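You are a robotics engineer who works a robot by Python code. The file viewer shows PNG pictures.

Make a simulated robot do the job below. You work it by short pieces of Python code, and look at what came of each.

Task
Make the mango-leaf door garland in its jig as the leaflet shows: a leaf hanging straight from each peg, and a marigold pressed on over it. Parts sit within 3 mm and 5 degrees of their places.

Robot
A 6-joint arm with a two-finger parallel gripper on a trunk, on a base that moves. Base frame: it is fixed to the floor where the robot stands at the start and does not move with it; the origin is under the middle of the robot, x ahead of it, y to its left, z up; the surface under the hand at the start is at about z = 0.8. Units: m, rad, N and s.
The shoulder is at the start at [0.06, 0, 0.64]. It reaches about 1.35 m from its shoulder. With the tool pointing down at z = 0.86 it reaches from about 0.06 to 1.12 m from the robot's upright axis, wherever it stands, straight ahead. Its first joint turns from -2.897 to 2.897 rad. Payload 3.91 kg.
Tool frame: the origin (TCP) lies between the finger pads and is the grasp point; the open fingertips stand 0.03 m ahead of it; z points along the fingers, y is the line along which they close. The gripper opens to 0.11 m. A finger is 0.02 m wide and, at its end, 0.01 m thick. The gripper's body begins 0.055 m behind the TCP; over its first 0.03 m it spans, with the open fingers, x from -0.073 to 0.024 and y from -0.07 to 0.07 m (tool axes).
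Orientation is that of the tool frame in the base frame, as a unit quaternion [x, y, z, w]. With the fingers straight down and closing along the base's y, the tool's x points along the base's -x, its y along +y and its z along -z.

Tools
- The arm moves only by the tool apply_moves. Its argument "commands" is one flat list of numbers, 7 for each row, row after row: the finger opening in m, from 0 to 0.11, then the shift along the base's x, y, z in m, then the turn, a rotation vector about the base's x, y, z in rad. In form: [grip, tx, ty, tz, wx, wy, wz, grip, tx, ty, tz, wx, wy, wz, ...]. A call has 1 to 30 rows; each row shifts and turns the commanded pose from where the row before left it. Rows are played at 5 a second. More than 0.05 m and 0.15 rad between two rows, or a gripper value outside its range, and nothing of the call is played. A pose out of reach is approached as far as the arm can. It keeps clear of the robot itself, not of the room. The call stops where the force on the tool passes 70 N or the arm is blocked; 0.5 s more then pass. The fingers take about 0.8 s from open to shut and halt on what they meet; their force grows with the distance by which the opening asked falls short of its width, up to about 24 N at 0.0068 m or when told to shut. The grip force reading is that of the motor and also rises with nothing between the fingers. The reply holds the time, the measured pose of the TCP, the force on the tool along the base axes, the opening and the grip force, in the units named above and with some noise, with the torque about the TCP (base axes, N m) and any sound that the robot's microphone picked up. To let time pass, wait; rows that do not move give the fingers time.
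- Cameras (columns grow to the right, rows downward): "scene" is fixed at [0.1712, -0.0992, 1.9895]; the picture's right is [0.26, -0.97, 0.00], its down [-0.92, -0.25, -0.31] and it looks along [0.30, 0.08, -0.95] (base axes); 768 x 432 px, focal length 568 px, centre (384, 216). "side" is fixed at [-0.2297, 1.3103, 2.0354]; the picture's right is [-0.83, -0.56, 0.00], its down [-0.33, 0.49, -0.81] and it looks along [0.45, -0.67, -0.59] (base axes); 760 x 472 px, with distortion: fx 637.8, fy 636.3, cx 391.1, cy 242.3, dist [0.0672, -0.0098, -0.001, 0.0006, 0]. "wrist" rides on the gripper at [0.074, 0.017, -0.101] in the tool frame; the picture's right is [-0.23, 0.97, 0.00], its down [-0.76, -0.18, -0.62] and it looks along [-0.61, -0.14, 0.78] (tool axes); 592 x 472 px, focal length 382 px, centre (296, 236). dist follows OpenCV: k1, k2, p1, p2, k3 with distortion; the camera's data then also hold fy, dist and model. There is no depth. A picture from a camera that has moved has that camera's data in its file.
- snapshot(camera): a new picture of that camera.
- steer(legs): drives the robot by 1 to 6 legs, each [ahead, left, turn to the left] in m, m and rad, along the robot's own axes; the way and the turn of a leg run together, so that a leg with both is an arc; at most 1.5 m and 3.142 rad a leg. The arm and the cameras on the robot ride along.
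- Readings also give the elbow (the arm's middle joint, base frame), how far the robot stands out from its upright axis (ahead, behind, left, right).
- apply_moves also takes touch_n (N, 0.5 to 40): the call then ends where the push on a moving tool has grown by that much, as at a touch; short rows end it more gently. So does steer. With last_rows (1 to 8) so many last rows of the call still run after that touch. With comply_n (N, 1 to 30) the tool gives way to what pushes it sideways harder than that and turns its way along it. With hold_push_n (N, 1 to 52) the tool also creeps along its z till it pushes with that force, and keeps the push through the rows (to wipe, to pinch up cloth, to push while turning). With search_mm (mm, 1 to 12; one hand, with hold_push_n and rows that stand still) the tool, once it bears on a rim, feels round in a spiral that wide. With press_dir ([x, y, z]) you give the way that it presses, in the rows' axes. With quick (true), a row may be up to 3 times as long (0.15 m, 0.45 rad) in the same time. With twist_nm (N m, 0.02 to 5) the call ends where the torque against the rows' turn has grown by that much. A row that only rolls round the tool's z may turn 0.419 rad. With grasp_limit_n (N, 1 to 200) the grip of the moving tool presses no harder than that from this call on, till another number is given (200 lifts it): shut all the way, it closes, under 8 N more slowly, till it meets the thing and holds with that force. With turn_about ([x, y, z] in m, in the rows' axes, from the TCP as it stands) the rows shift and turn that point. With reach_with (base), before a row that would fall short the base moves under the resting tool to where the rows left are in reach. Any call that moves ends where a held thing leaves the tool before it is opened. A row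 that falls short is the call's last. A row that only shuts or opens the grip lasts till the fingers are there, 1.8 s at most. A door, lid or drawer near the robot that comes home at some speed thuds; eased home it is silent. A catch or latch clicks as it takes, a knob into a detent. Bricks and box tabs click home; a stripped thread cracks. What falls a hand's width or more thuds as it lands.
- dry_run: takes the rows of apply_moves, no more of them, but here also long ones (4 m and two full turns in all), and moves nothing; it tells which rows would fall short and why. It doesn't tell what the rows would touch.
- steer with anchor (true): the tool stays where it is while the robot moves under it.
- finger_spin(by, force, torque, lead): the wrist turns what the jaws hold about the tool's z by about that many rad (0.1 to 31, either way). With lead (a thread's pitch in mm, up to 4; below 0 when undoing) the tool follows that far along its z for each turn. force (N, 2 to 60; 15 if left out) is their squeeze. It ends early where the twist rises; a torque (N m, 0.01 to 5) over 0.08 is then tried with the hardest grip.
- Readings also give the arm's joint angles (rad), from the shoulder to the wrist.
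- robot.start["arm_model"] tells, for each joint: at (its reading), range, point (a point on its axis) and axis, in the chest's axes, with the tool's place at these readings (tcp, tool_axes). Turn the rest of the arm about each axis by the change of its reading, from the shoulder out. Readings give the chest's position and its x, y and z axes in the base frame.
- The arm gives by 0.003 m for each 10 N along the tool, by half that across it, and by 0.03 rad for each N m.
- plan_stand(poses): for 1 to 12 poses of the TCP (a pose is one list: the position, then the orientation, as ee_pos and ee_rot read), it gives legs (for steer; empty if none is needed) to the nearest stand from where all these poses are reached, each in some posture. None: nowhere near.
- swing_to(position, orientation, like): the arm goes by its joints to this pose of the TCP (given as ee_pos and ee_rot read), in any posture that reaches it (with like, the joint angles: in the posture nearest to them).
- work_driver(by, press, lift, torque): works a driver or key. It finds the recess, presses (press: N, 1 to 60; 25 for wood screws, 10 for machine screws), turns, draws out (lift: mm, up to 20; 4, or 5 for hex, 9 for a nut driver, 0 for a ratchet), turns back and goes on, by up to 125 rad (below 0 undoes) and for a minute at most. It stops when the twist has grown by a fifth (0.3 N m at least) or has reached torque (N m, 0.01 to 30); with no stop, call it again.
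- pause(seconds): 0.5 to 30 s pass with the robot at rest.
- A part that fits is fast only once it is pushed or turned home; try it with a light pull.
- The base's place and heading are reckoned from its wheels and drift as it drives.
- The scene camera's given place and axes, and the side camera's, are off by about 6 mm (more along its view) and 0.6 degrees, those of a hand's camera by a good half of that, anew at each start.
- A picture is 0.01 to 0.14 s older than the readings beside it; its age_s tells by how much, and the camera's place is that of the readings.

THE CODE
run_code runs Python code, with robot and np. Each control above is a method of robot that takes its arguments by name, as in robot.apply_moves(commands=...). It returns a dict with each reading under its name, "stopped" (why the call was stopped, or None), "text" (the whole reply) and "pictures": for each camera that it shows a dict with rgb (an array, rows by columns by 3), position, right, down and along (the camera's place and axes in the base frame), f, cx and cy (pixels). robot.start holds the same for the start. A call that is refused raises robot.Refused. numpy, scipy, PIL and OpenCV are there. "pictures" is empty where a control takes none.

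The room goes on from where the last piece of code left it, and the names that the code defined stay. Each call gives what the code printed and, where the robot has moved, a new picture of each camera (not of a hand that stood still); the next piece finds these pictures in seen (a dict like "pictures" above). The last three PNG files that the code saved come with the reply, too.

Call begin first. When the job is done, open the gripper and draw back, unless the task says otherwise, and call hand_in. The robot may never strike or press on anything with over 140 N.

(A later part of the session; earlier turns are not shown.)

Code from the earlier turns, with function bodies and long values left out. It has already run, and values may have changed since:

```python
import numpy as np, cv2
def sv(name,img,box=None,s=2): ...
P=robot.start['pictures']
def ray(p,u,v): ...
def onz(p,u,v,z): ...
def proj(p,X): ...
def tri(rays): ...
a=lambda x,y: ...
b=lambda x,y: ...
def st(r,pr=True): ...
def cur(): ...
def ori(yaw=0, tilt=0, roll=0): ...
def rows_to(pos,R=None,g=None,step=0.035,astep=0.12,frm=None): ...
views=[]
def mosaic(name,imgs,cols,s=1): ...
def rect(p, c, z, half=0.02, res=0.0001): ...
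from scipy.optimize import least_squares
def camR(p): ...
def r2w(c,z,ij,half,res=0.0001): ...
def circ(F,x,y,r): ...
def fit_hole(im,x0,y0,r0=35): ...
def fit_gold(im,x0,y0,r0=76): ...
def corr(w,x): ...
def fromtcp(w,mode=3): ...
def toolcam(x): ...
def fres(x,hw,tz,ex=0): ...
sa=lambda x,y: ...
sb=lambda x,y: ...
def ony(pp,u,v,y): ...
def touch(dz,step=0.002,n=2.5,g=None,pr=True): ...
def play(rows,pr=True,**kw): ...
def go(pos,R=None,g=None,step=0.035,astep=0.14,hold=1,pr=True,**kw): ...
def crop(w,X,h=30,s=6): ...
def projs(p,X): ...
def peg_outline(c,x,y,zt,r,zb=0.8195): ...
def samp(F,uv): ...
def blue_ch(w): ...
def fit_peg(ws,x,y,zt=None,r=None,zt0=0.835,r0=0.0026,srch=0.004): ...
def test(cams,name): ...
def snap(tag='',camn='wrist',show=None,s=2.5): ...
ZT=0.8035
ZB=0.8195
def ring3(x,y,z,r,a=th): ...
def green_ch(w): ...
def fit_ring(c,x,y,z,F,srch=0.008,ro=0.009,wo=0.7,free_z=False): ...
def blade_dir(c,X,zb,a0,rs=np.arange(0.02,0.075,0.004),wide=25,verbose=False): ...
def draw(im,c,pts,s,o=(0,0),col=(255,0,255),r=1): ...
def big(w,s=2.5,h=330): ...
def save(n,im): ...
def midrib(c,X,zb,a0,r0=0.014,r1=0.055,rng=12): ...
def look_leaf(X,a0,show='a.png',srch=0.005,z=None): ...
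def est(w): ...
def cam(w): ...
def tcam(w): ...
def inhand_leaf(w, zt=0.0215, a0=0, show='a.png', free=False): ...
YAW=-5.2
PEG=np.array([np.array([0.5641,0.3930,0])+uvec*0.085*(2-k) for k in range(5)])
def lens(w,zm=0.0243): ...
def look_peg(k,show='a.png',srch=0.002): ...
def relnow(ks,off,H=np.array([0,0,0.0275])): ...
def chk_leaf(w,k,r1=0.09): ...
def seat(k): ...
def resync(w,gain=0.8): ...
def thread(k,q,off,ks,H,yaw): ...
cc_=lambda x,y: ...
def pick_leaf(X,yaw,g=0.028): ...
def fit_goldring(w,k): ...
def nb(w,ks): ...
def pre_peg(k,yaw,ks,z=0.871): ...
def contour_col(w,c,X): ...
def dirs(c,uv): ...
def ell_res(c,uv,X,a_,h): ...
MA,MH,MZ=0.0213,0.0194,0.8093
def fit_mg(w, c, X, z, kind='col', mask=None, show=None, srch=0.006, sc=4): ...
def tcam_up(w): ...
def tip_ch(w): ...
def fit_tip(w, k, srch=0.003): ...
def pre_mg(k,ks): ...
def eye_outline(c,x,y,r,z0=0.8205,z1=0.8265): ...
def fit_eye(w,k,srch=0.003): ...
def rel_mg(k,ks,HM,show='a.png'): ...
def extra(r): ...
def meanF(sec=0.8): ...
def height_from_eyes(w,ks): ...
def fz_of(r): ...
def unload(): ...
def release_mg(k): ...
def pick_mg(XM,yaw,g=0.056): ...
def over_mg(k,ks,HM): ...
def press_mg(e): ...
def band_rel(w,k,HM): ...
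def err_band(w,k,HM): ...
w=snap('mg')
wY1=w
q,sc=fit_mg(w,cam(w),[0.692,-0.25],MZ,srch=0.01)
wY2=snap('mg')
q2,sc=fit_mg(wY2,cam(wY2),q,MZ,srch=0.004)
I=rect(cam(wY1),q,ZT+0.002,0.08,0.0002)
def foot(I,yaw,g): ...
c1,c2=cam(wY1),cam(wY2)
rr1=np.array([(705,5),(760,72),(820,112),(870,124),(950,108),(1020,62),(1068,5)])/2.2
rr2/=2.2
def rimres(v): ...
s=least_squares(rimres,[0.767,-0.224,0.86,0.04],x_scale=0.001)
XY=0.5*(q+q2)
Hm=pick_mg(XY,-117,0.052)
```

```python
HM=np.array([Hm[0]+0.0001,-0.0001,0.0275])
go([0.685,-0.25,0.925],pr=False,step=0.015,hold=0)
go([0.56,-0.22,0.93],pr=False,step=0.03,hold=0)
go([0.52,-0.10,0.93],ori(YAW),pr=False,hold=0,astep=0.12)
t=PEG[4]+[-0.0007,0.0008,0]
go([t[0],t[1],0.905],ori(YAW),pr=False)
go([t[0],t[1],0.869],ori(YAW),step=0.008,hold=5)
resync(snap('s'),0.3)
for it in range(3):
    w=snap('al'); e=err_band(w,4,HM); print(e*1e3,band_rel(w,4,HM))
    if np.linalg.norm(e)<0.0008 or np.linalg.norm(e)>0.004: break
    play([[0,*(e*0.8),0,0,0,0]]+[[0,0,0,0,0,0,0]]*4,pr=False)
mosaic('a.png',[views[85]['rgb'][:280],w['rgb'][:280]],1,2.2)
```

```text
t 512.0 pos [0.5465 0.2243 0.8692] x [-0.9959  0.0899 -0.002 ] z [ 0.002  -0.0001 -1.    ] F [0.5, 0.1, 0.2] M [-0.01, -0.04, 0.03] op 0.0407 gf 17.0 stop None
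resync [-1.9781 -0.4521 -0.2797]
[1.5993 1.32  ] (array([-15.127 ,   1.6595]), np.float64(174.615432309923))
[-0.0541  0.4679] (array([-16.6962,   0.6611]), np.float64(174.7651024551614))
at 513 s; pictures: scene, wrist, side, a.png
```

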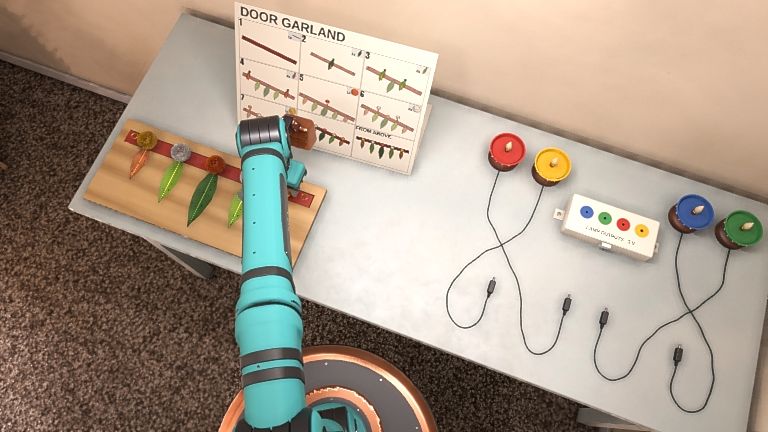

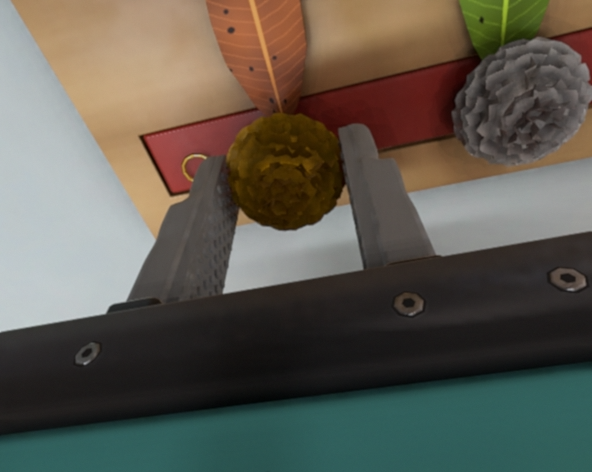

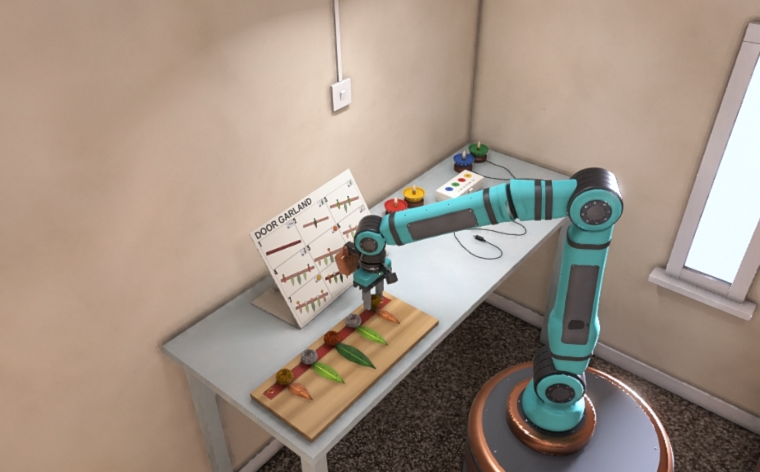

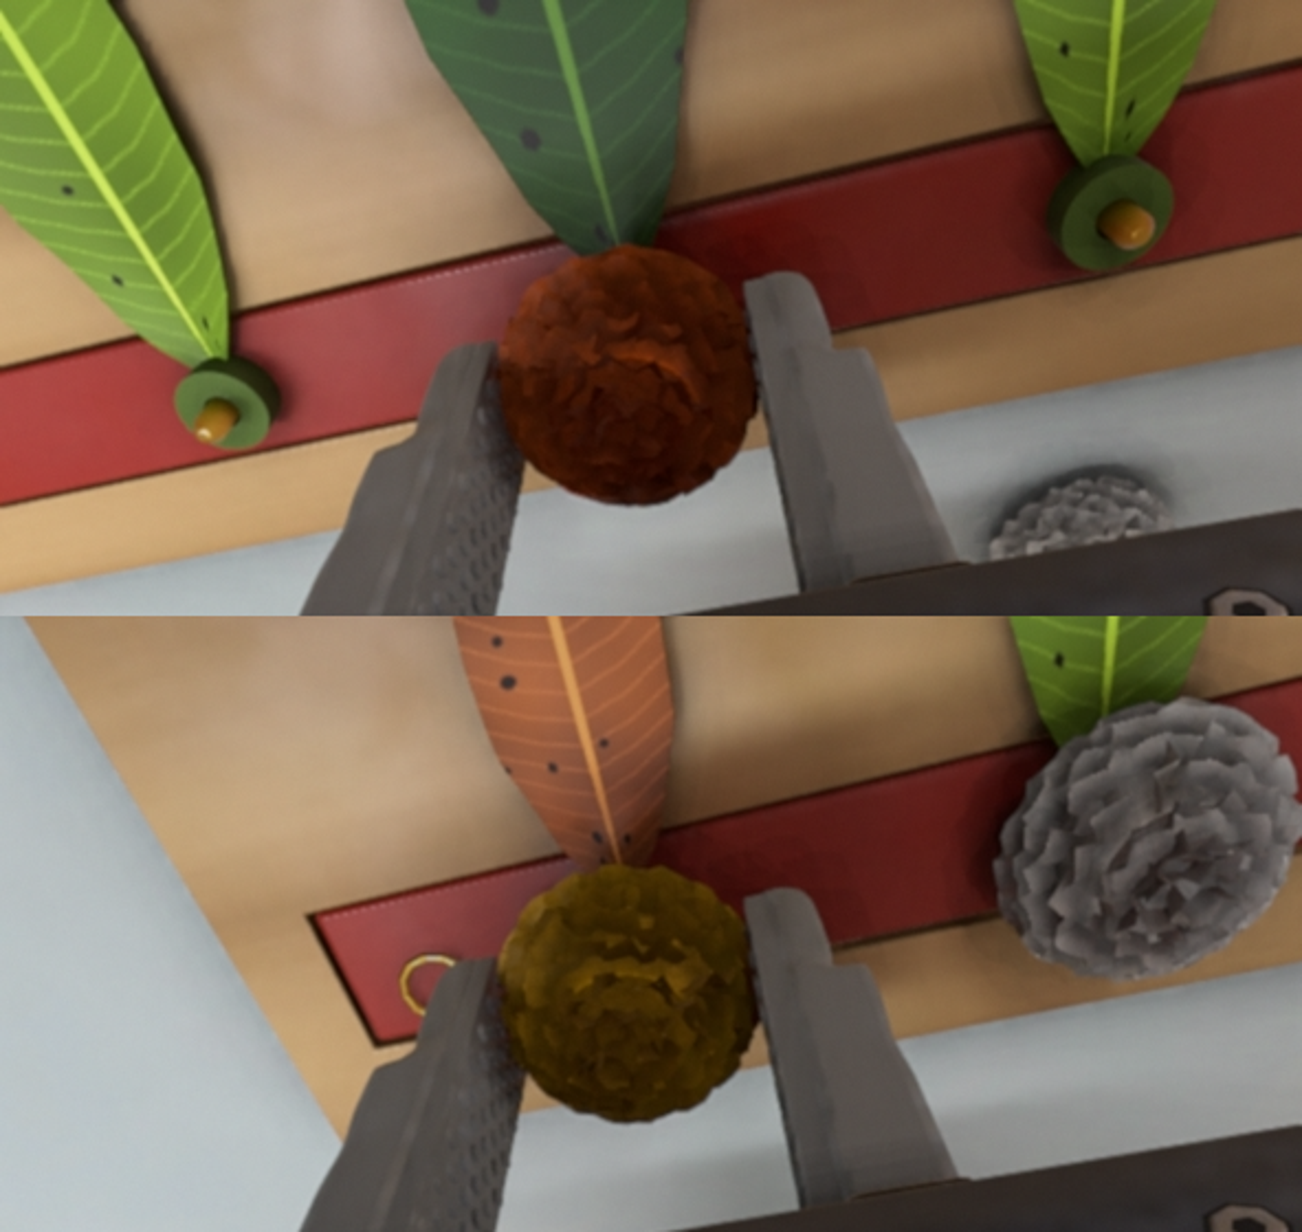

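```python
sn=press_mg([0,0.0001]); print(sn)
if sn: w=release_mg(4)
```

```text
t 518.5 pos [0.5486 0.2253 0.855 ] x [-0.9958  0.0919 -0.0043] z [ 0.0037 -0.0062 -1.    ] F [0.0, -2.1, 1.0] M [-0.16, -0.02, -0.03] op 0.0407 gf 16.8 stop stopped in row 22: the force on the tool changed by as much as was asked; the commanded pose now lies on the row's line, as far along as the tool got
['heard: snap', "stopped in row 22: the force on the tool changed by as much as was asked; the commanded pose now lies on the row's line, as far along as the tool got"]
t 521.0 pos [0.5485 0.2253 0.8549] x [-0.9958  0.0919 -0.0023] z [ 0.0017 -0.0061 -1.    ] F [-0.6, -0.4, 0.5] M [0.01, 0.0, 0.02] op 0.0407 gf 16.5 stop stopped in row 10: the force on the tool changed by as much as was asked; the commanded pose now lies on the row's line, as far along as the tool got
["stopped in row 10: the force on the tool changed by as much as was asked; the commanded pose now lies on the row's line, as far along as the tool got"]
   z 0.8549 ['mean force: [0.51, -1.28, 0.96]']
True
t 523.1 pos [0.5494 0.2266 0.8559] x [-0.9965  0.0839 -0.0059] z [ 0.0061  0.0017 -1.    ] F [0.0, -0.7, -0.2] M [0.0, 0.0, 0.04] op 0.0554 gf 0.1 stop None
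t 526.3 pos [0.509  0.2279 0.9149] x [-0.9965  0.0839 -0.004 ] z [ 0.004  -0.0002 -1.    ] F [-0.6, -0.6, 0.6] M [0.01, 0.02, -0.01] op 0.1098 gf 0.0 stop None
resync [-0.9153 -0.2483 -0.511 ]
leaf dev -0.30701614740578975 (np.float64(-0.7839354615593286), np.float64(43.30698032225628))
at 526 s; pictures: scene, wrist, side, a.png, b.png
```

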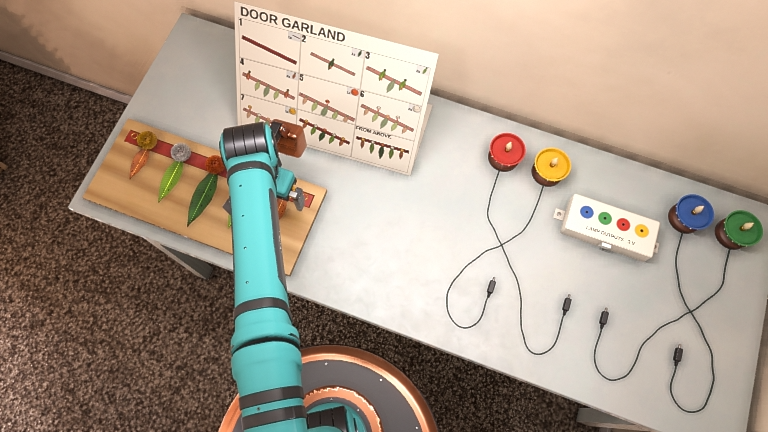

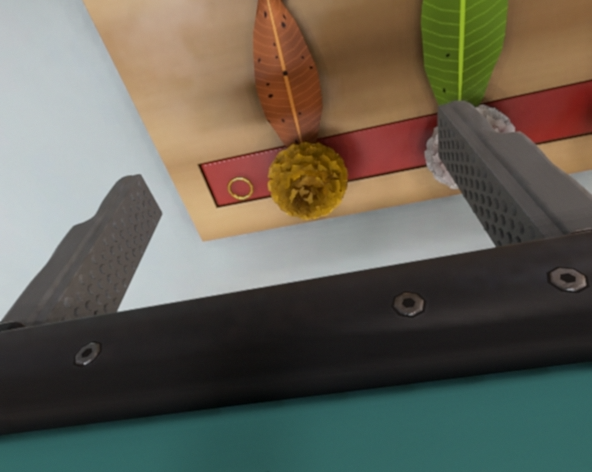

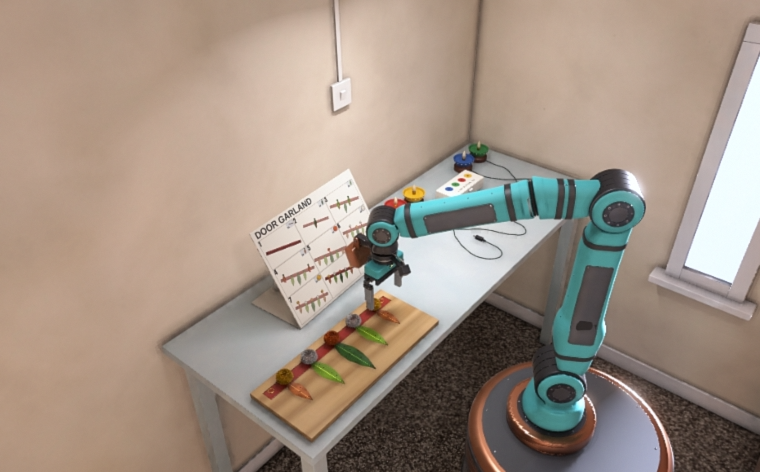

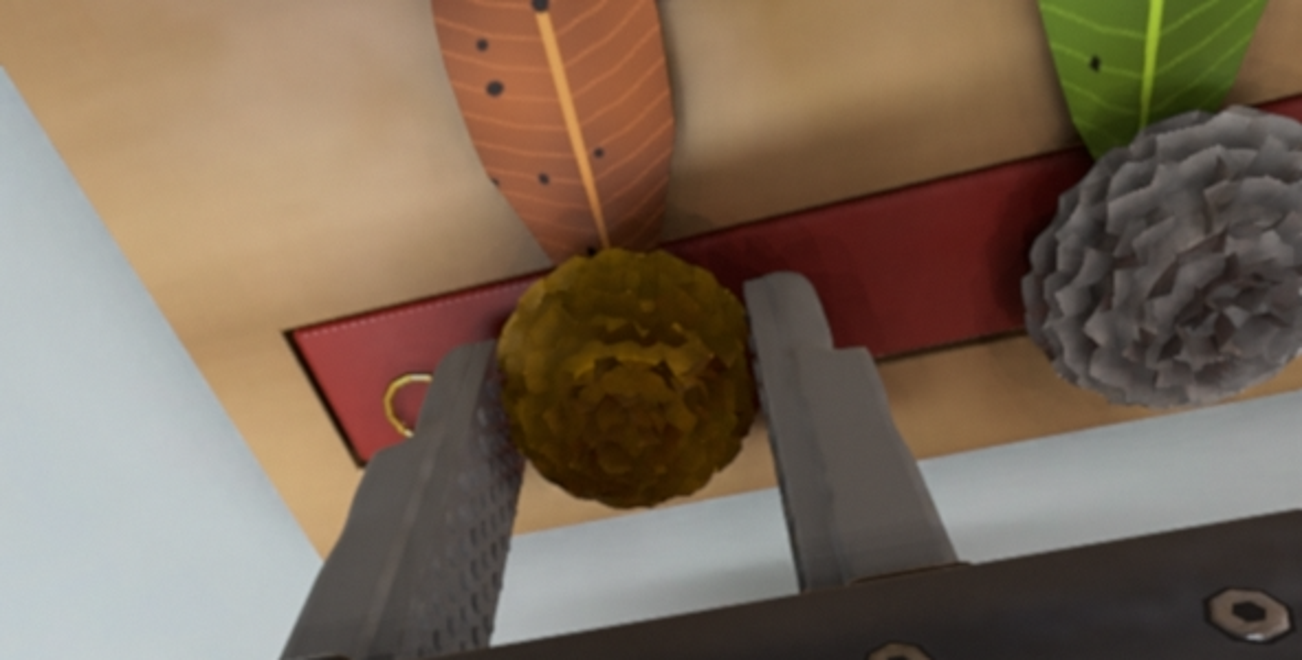

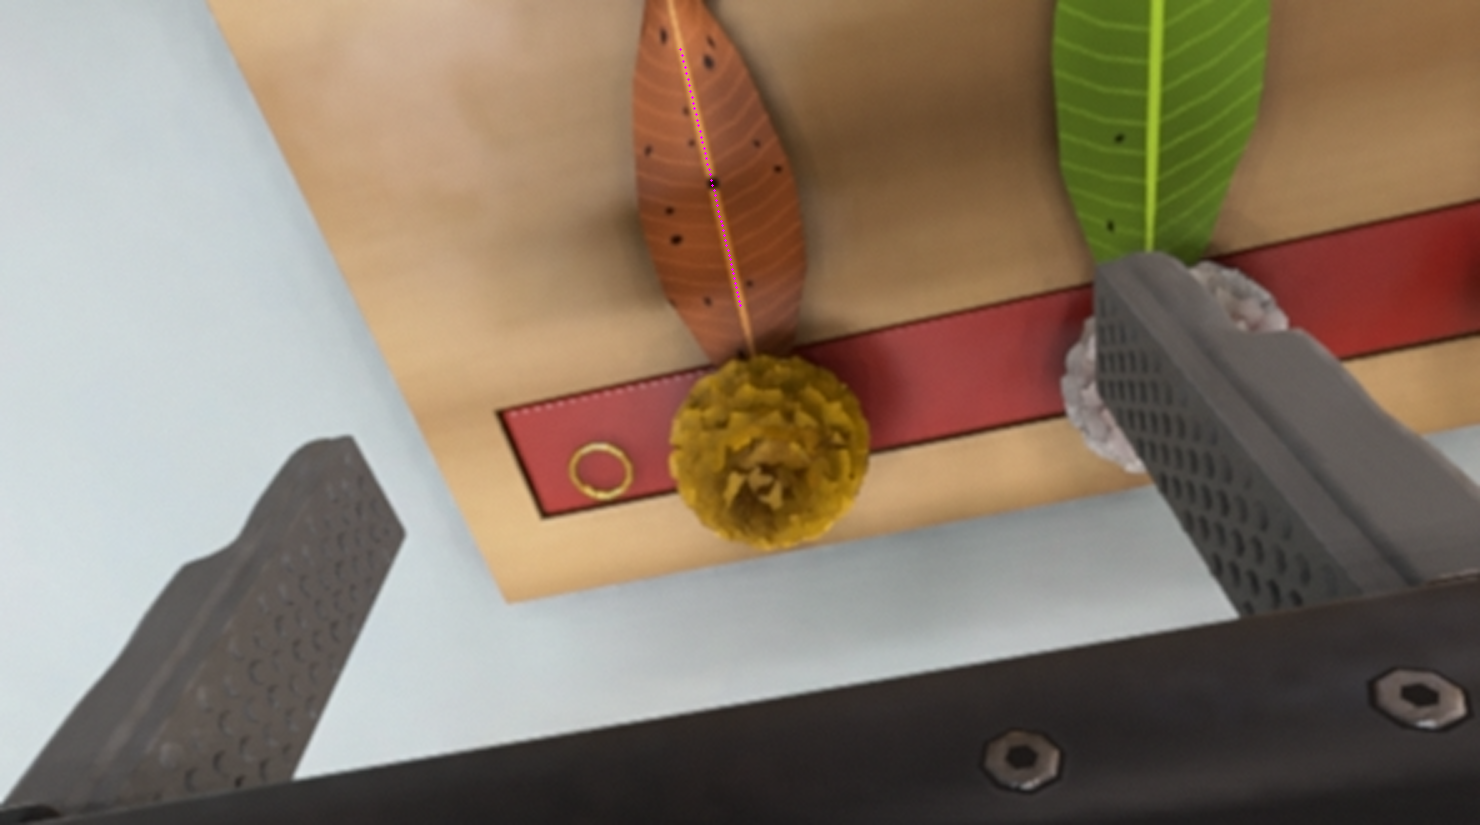

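```python
go([0.48,0.39,1.03],ori(YAW,-12),hold=5,pr=False)
wt=snap('top'); c=cam(wt)
for k in range(5):
    L=midrib(c,PEG[k],ZB+0.0025,174.8,r0=0.03,r1=0.085,rng=8); print(k,'leaf dev',round(L[0]-174.8,2),'off',round(L[1],2),round(L[2],1))
save('a.png',np.ascontiguousarray(rect(c,[0.52,0.395],0.822,0.26,0.0004)[350:1000]))
go([0.43,0.39,0.89],ori(YAW,35),hold=5,pr=False)
wl=snap('low'); sv('b.png',wl['rgb'][:300][::-1,::-1],None,2.8)
go([0.45,0.35,0.98],ori(YAW,10),hold=0,pr=False)
go([0.56,0.17,0.98],ori(8,22),hold=5,pr=False)
wf=snap('leaflet'); sv('c.png',wf['rgb'][:300][::-1,::-1],None,2.8)
```

```text
0 leaf dev 0.0 off 0.75 30.7
1 leaf dev 0.44 off 0.28 52.5
2 leaf dev 0.29 off 0.36 34.4
3 leaf dev -0.29 off 0.01 42.7
4 leaf dev -1.3 off 0.24 11.9
at 535 s; pictures: scene, wrist, side, a.png, b.png, c.png
```

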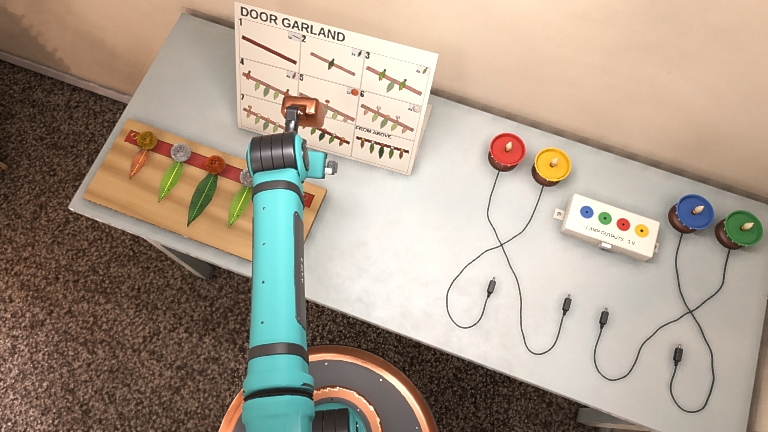

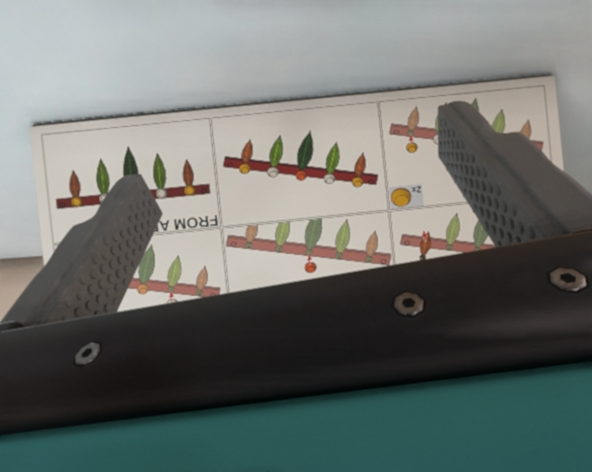

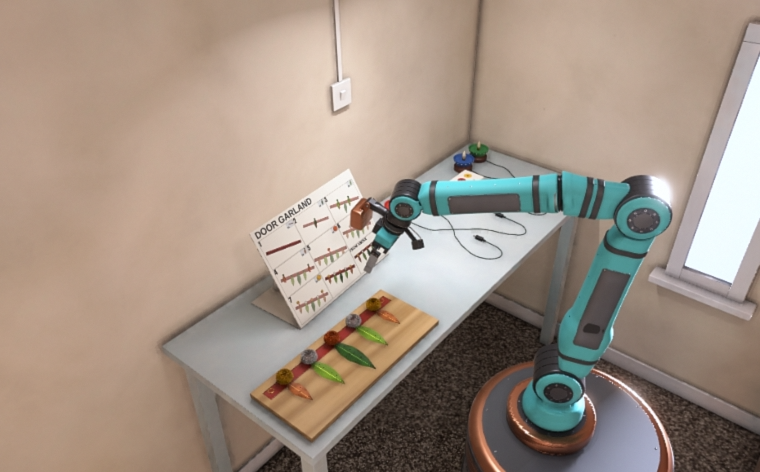

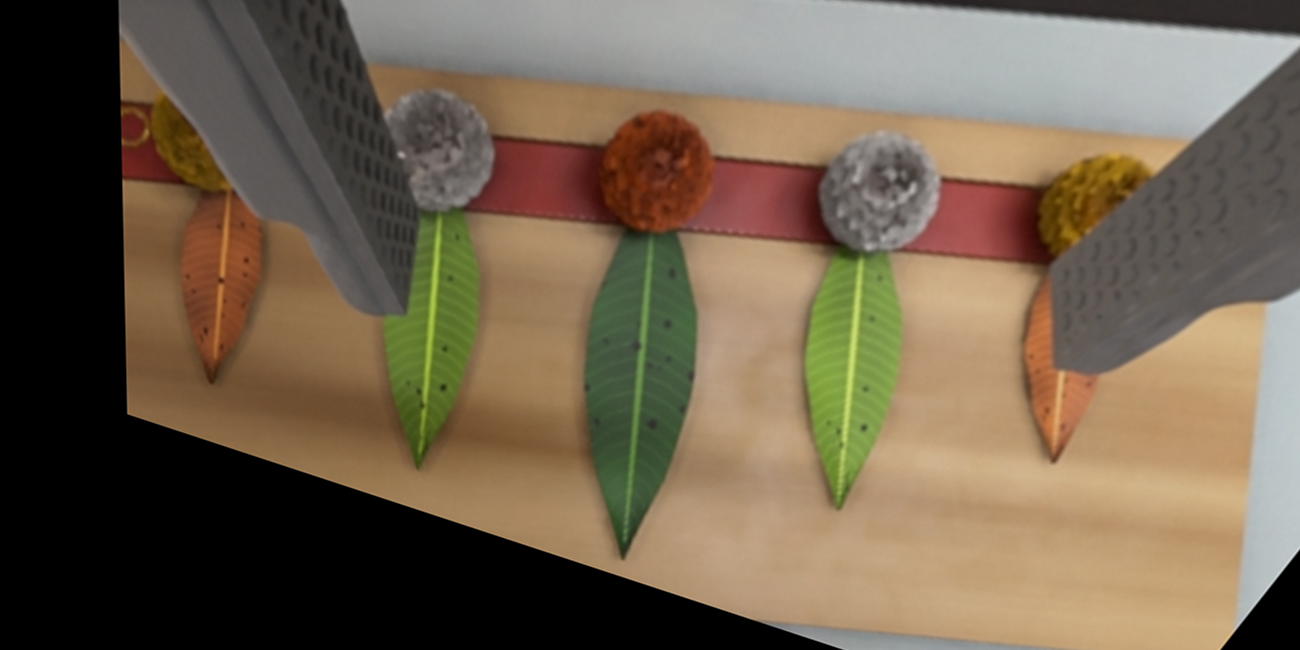

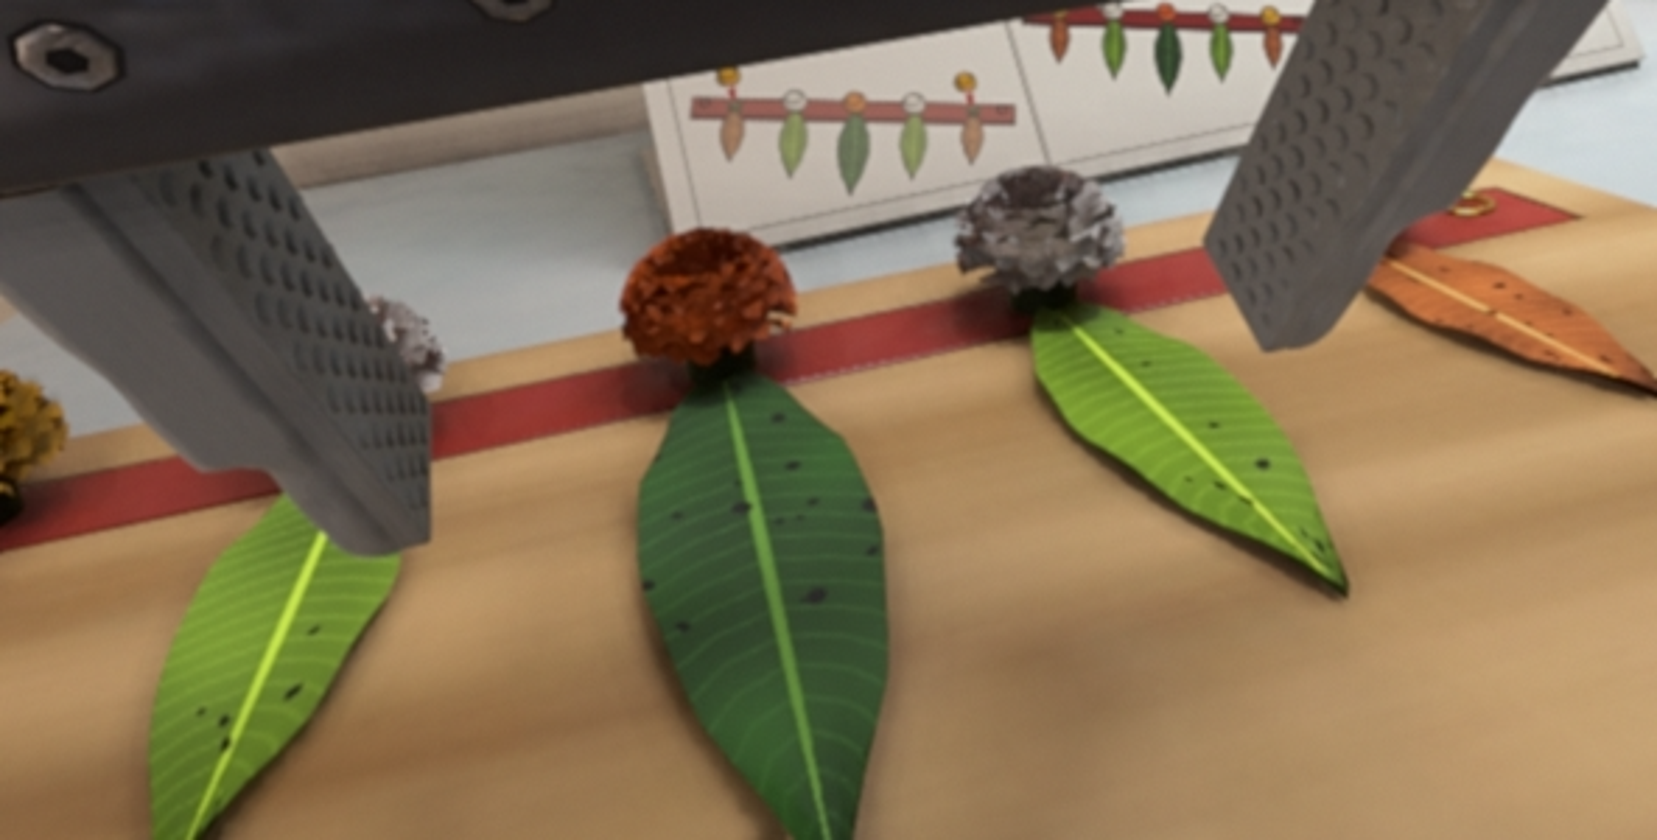

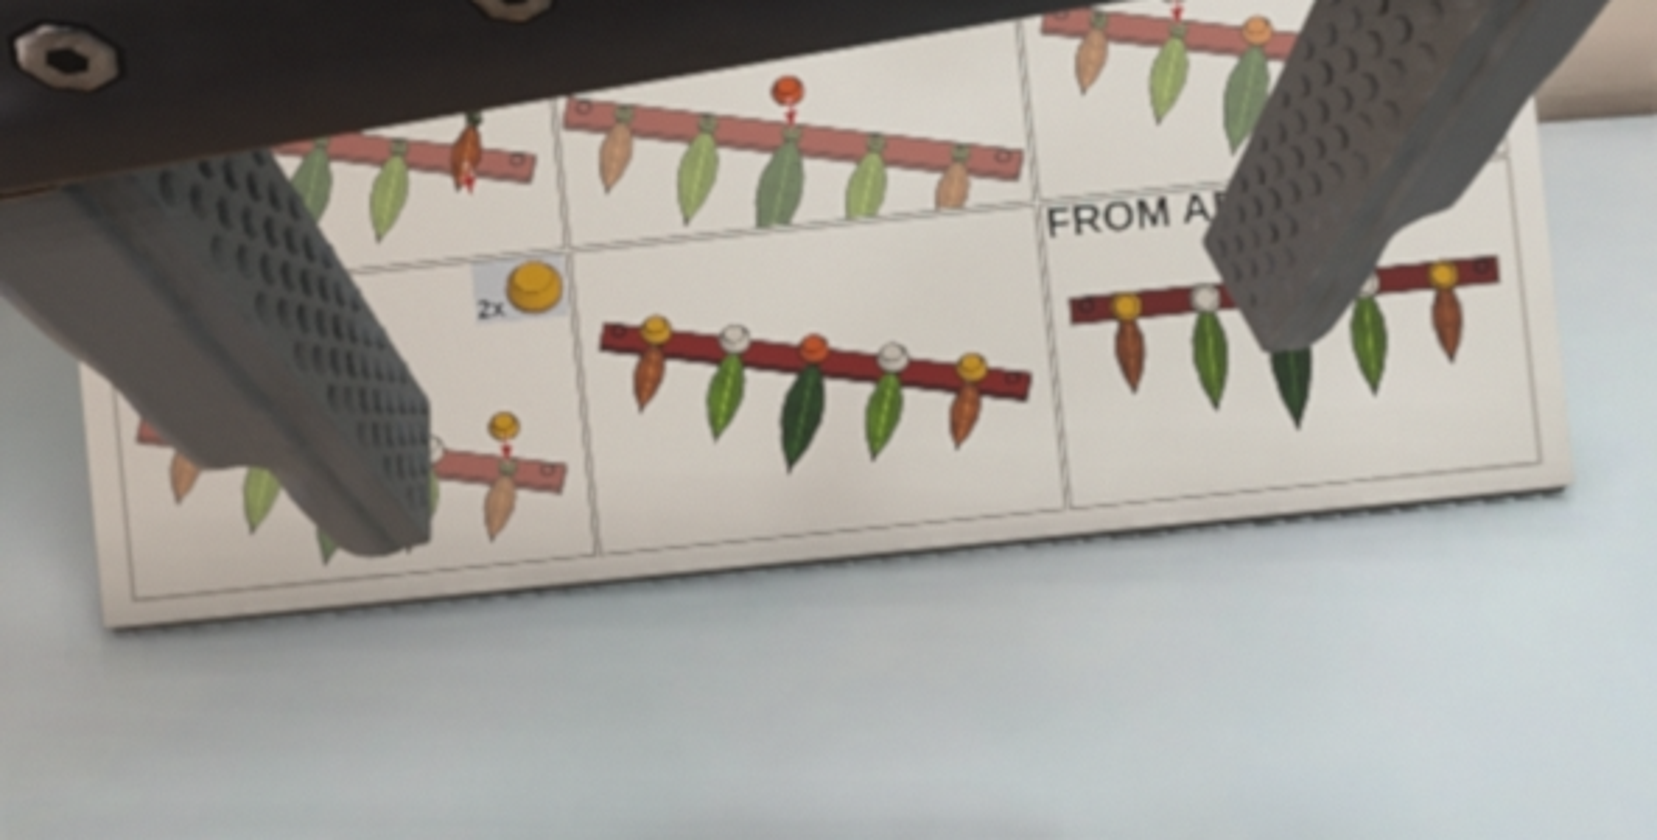

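```python
go([0.48,0.12,1.05],ori(0,5),g=0.11,hold=0,pr=False)
r=go([0.36,-0.02,1.10],ori(0,0),g=0.11,hold=4)
r=st(robot.pause(seconds=2)); print(extra(r))
sc_=robot.snapshot(camera='scene')['pictures']['scene']
mosaic('a.png',[P['scene']['rgb'],sc_['rgb']],1,1.8)
sv('b.png',sc_['rgb'],(70,100,340,290),5)
```

```text
t 538.1 pos [ 0.3604 -0.0212  1.1005] x [-0.9999 -0.008  -0.01  ] z [ 0.01   -0.002  -0.9999] F [-0.8, 0.2, -0.4] M [0.03, -0.01, -0.02] op 0.1098 gf 0.0 stop None
t 540.1 pos [ 0.3605 -0.0211  1.1005] x [-0.9999 -0.008  -0.01  ] z [ 0.01   -0.002  -0.9999] F [-0.5, -0.1, -0.8] M [0.01, 0.01, 0.0] op 0.1098 gf 0.0 stop None
['mean force: [-0.08, -0.06, 0.06]']
at 540 s; pictures: scene, wrist, side, a.png, b.png
```

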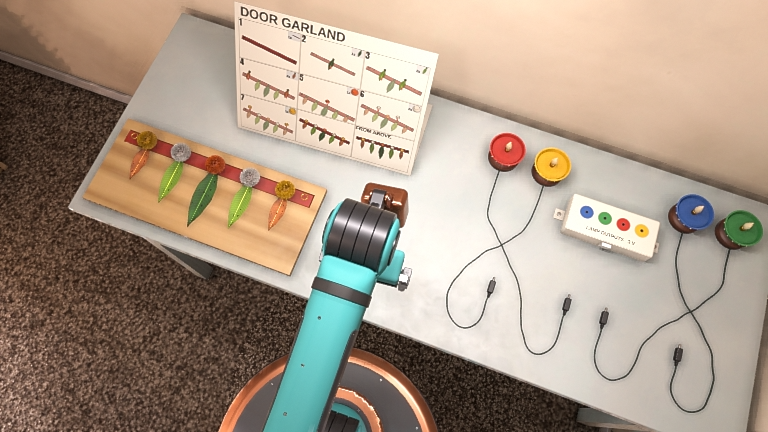

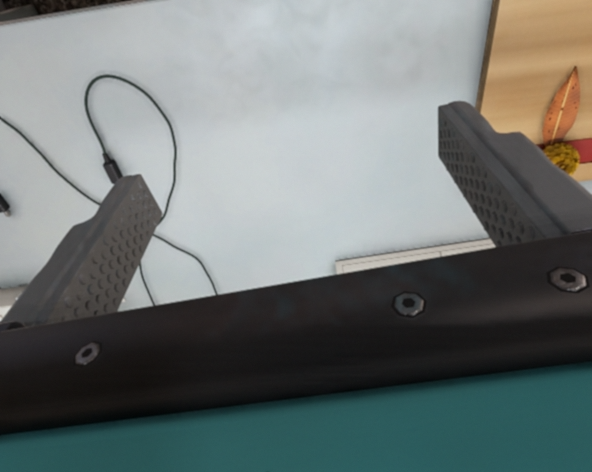

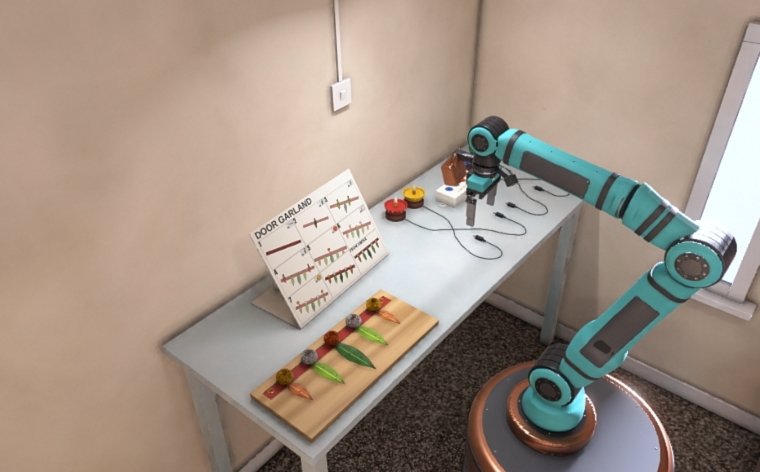

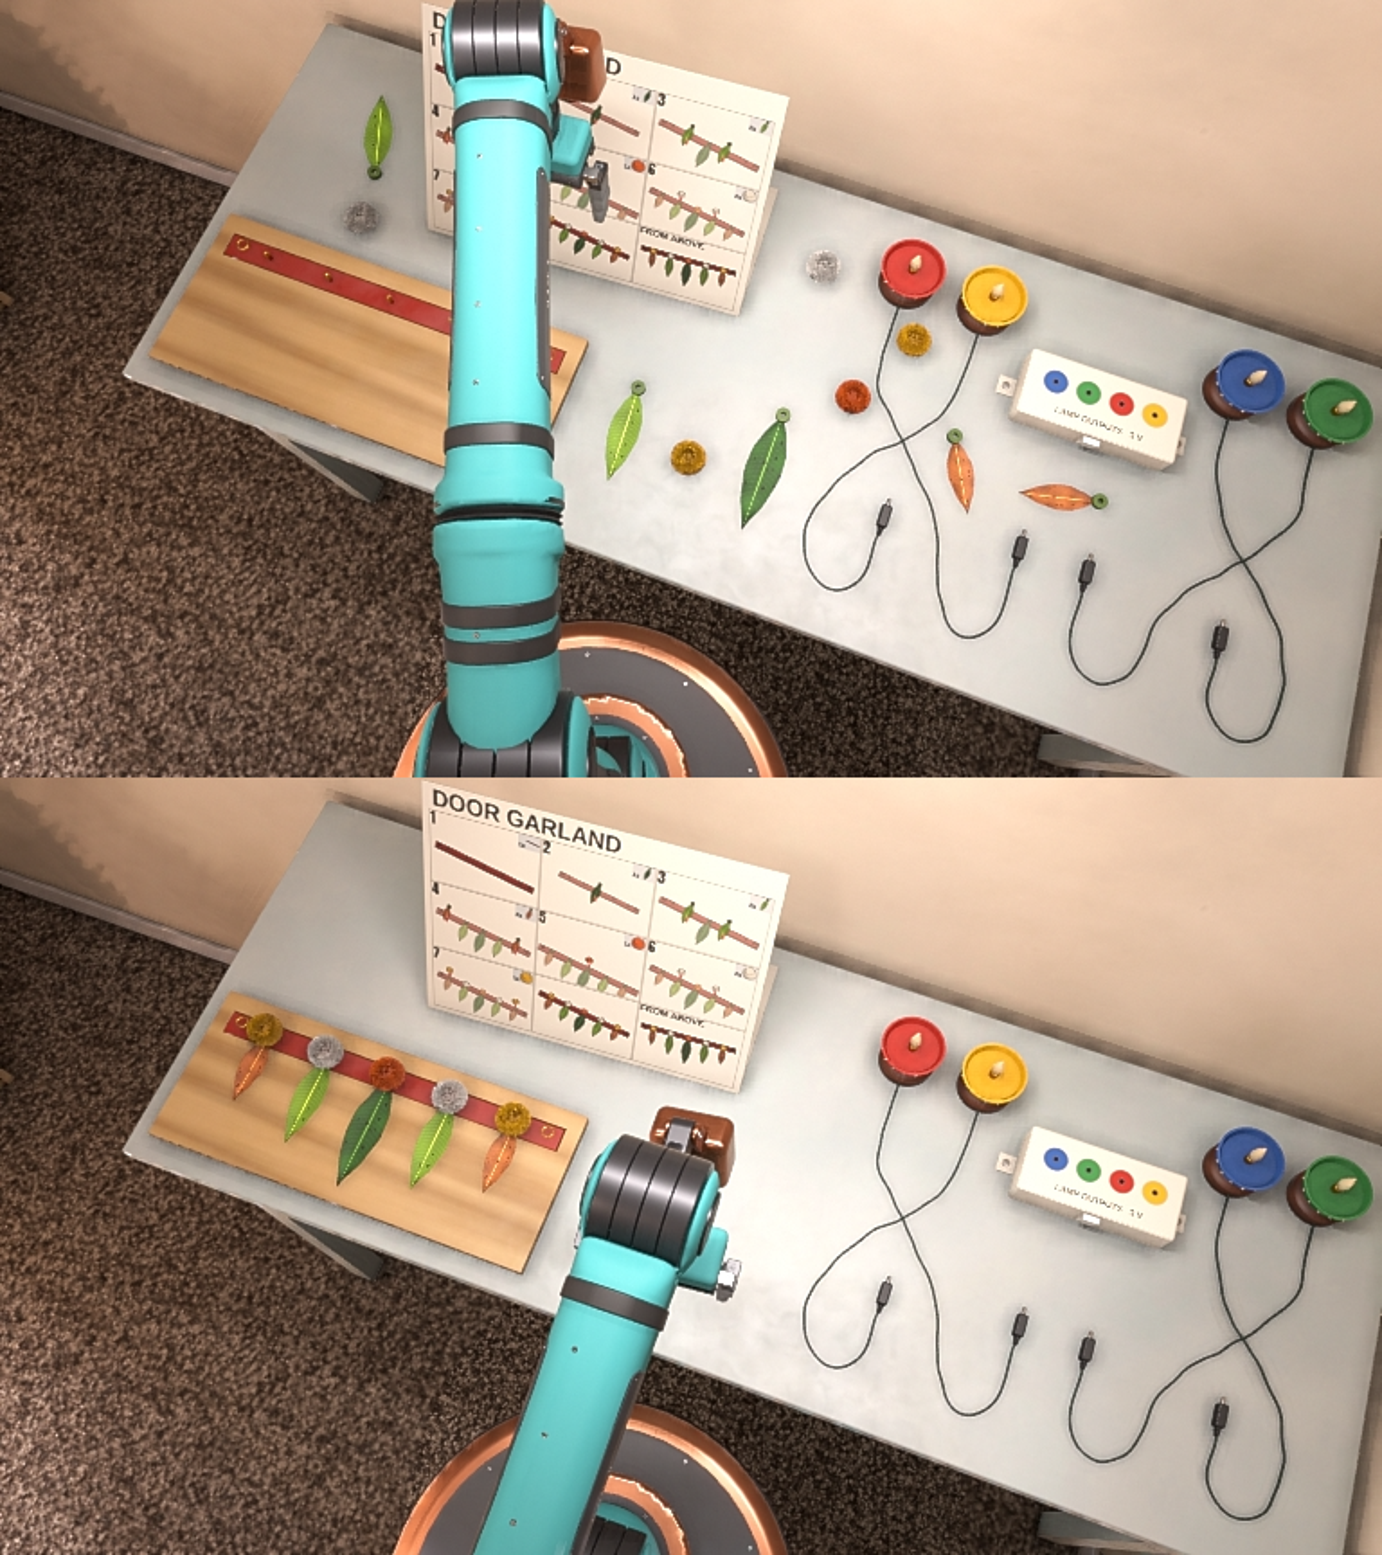

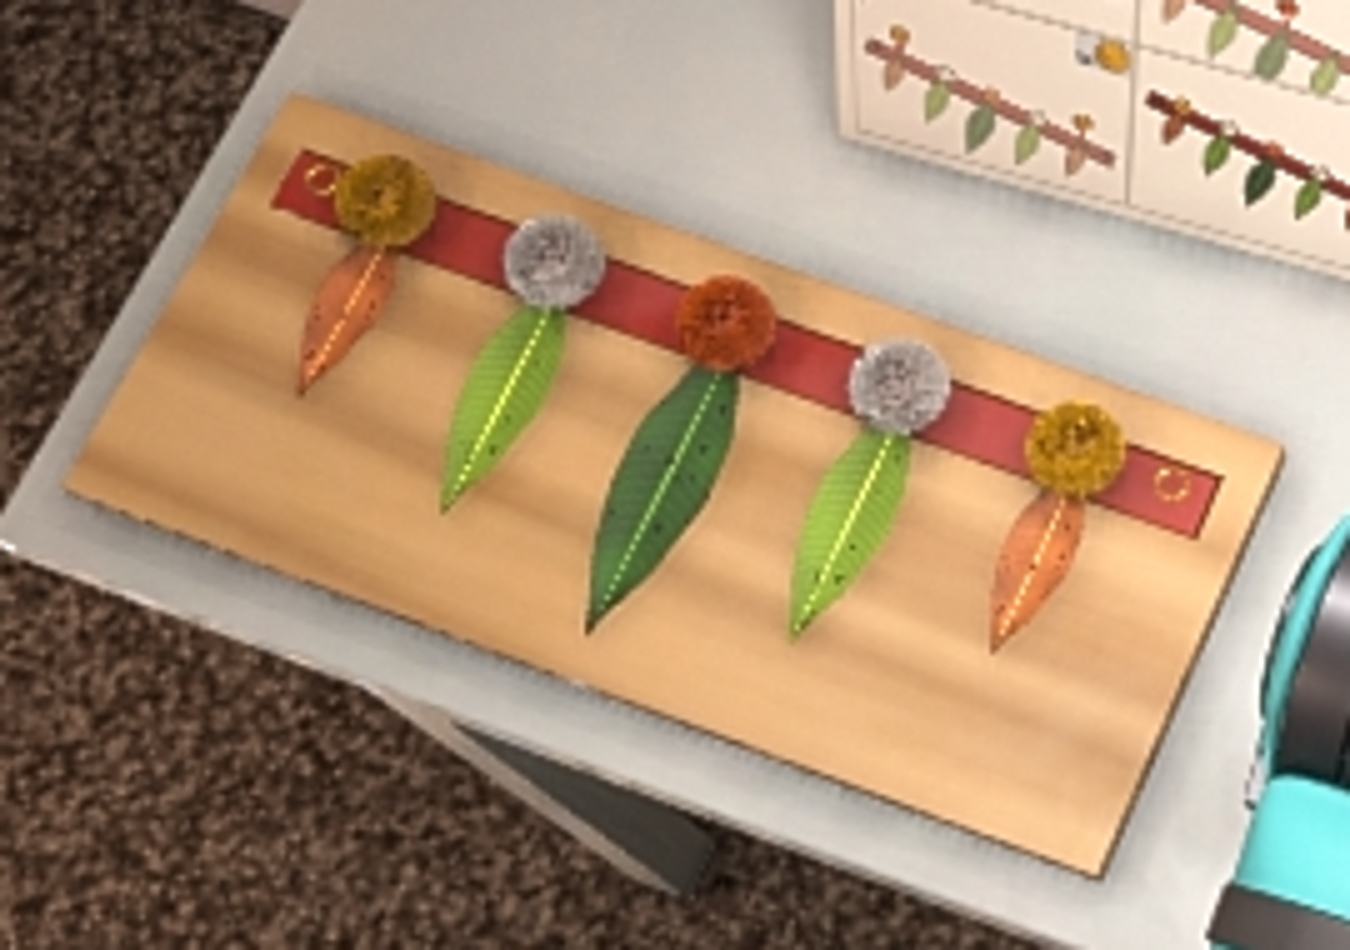

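Request:
hand_in()

```text
Handed in.
```

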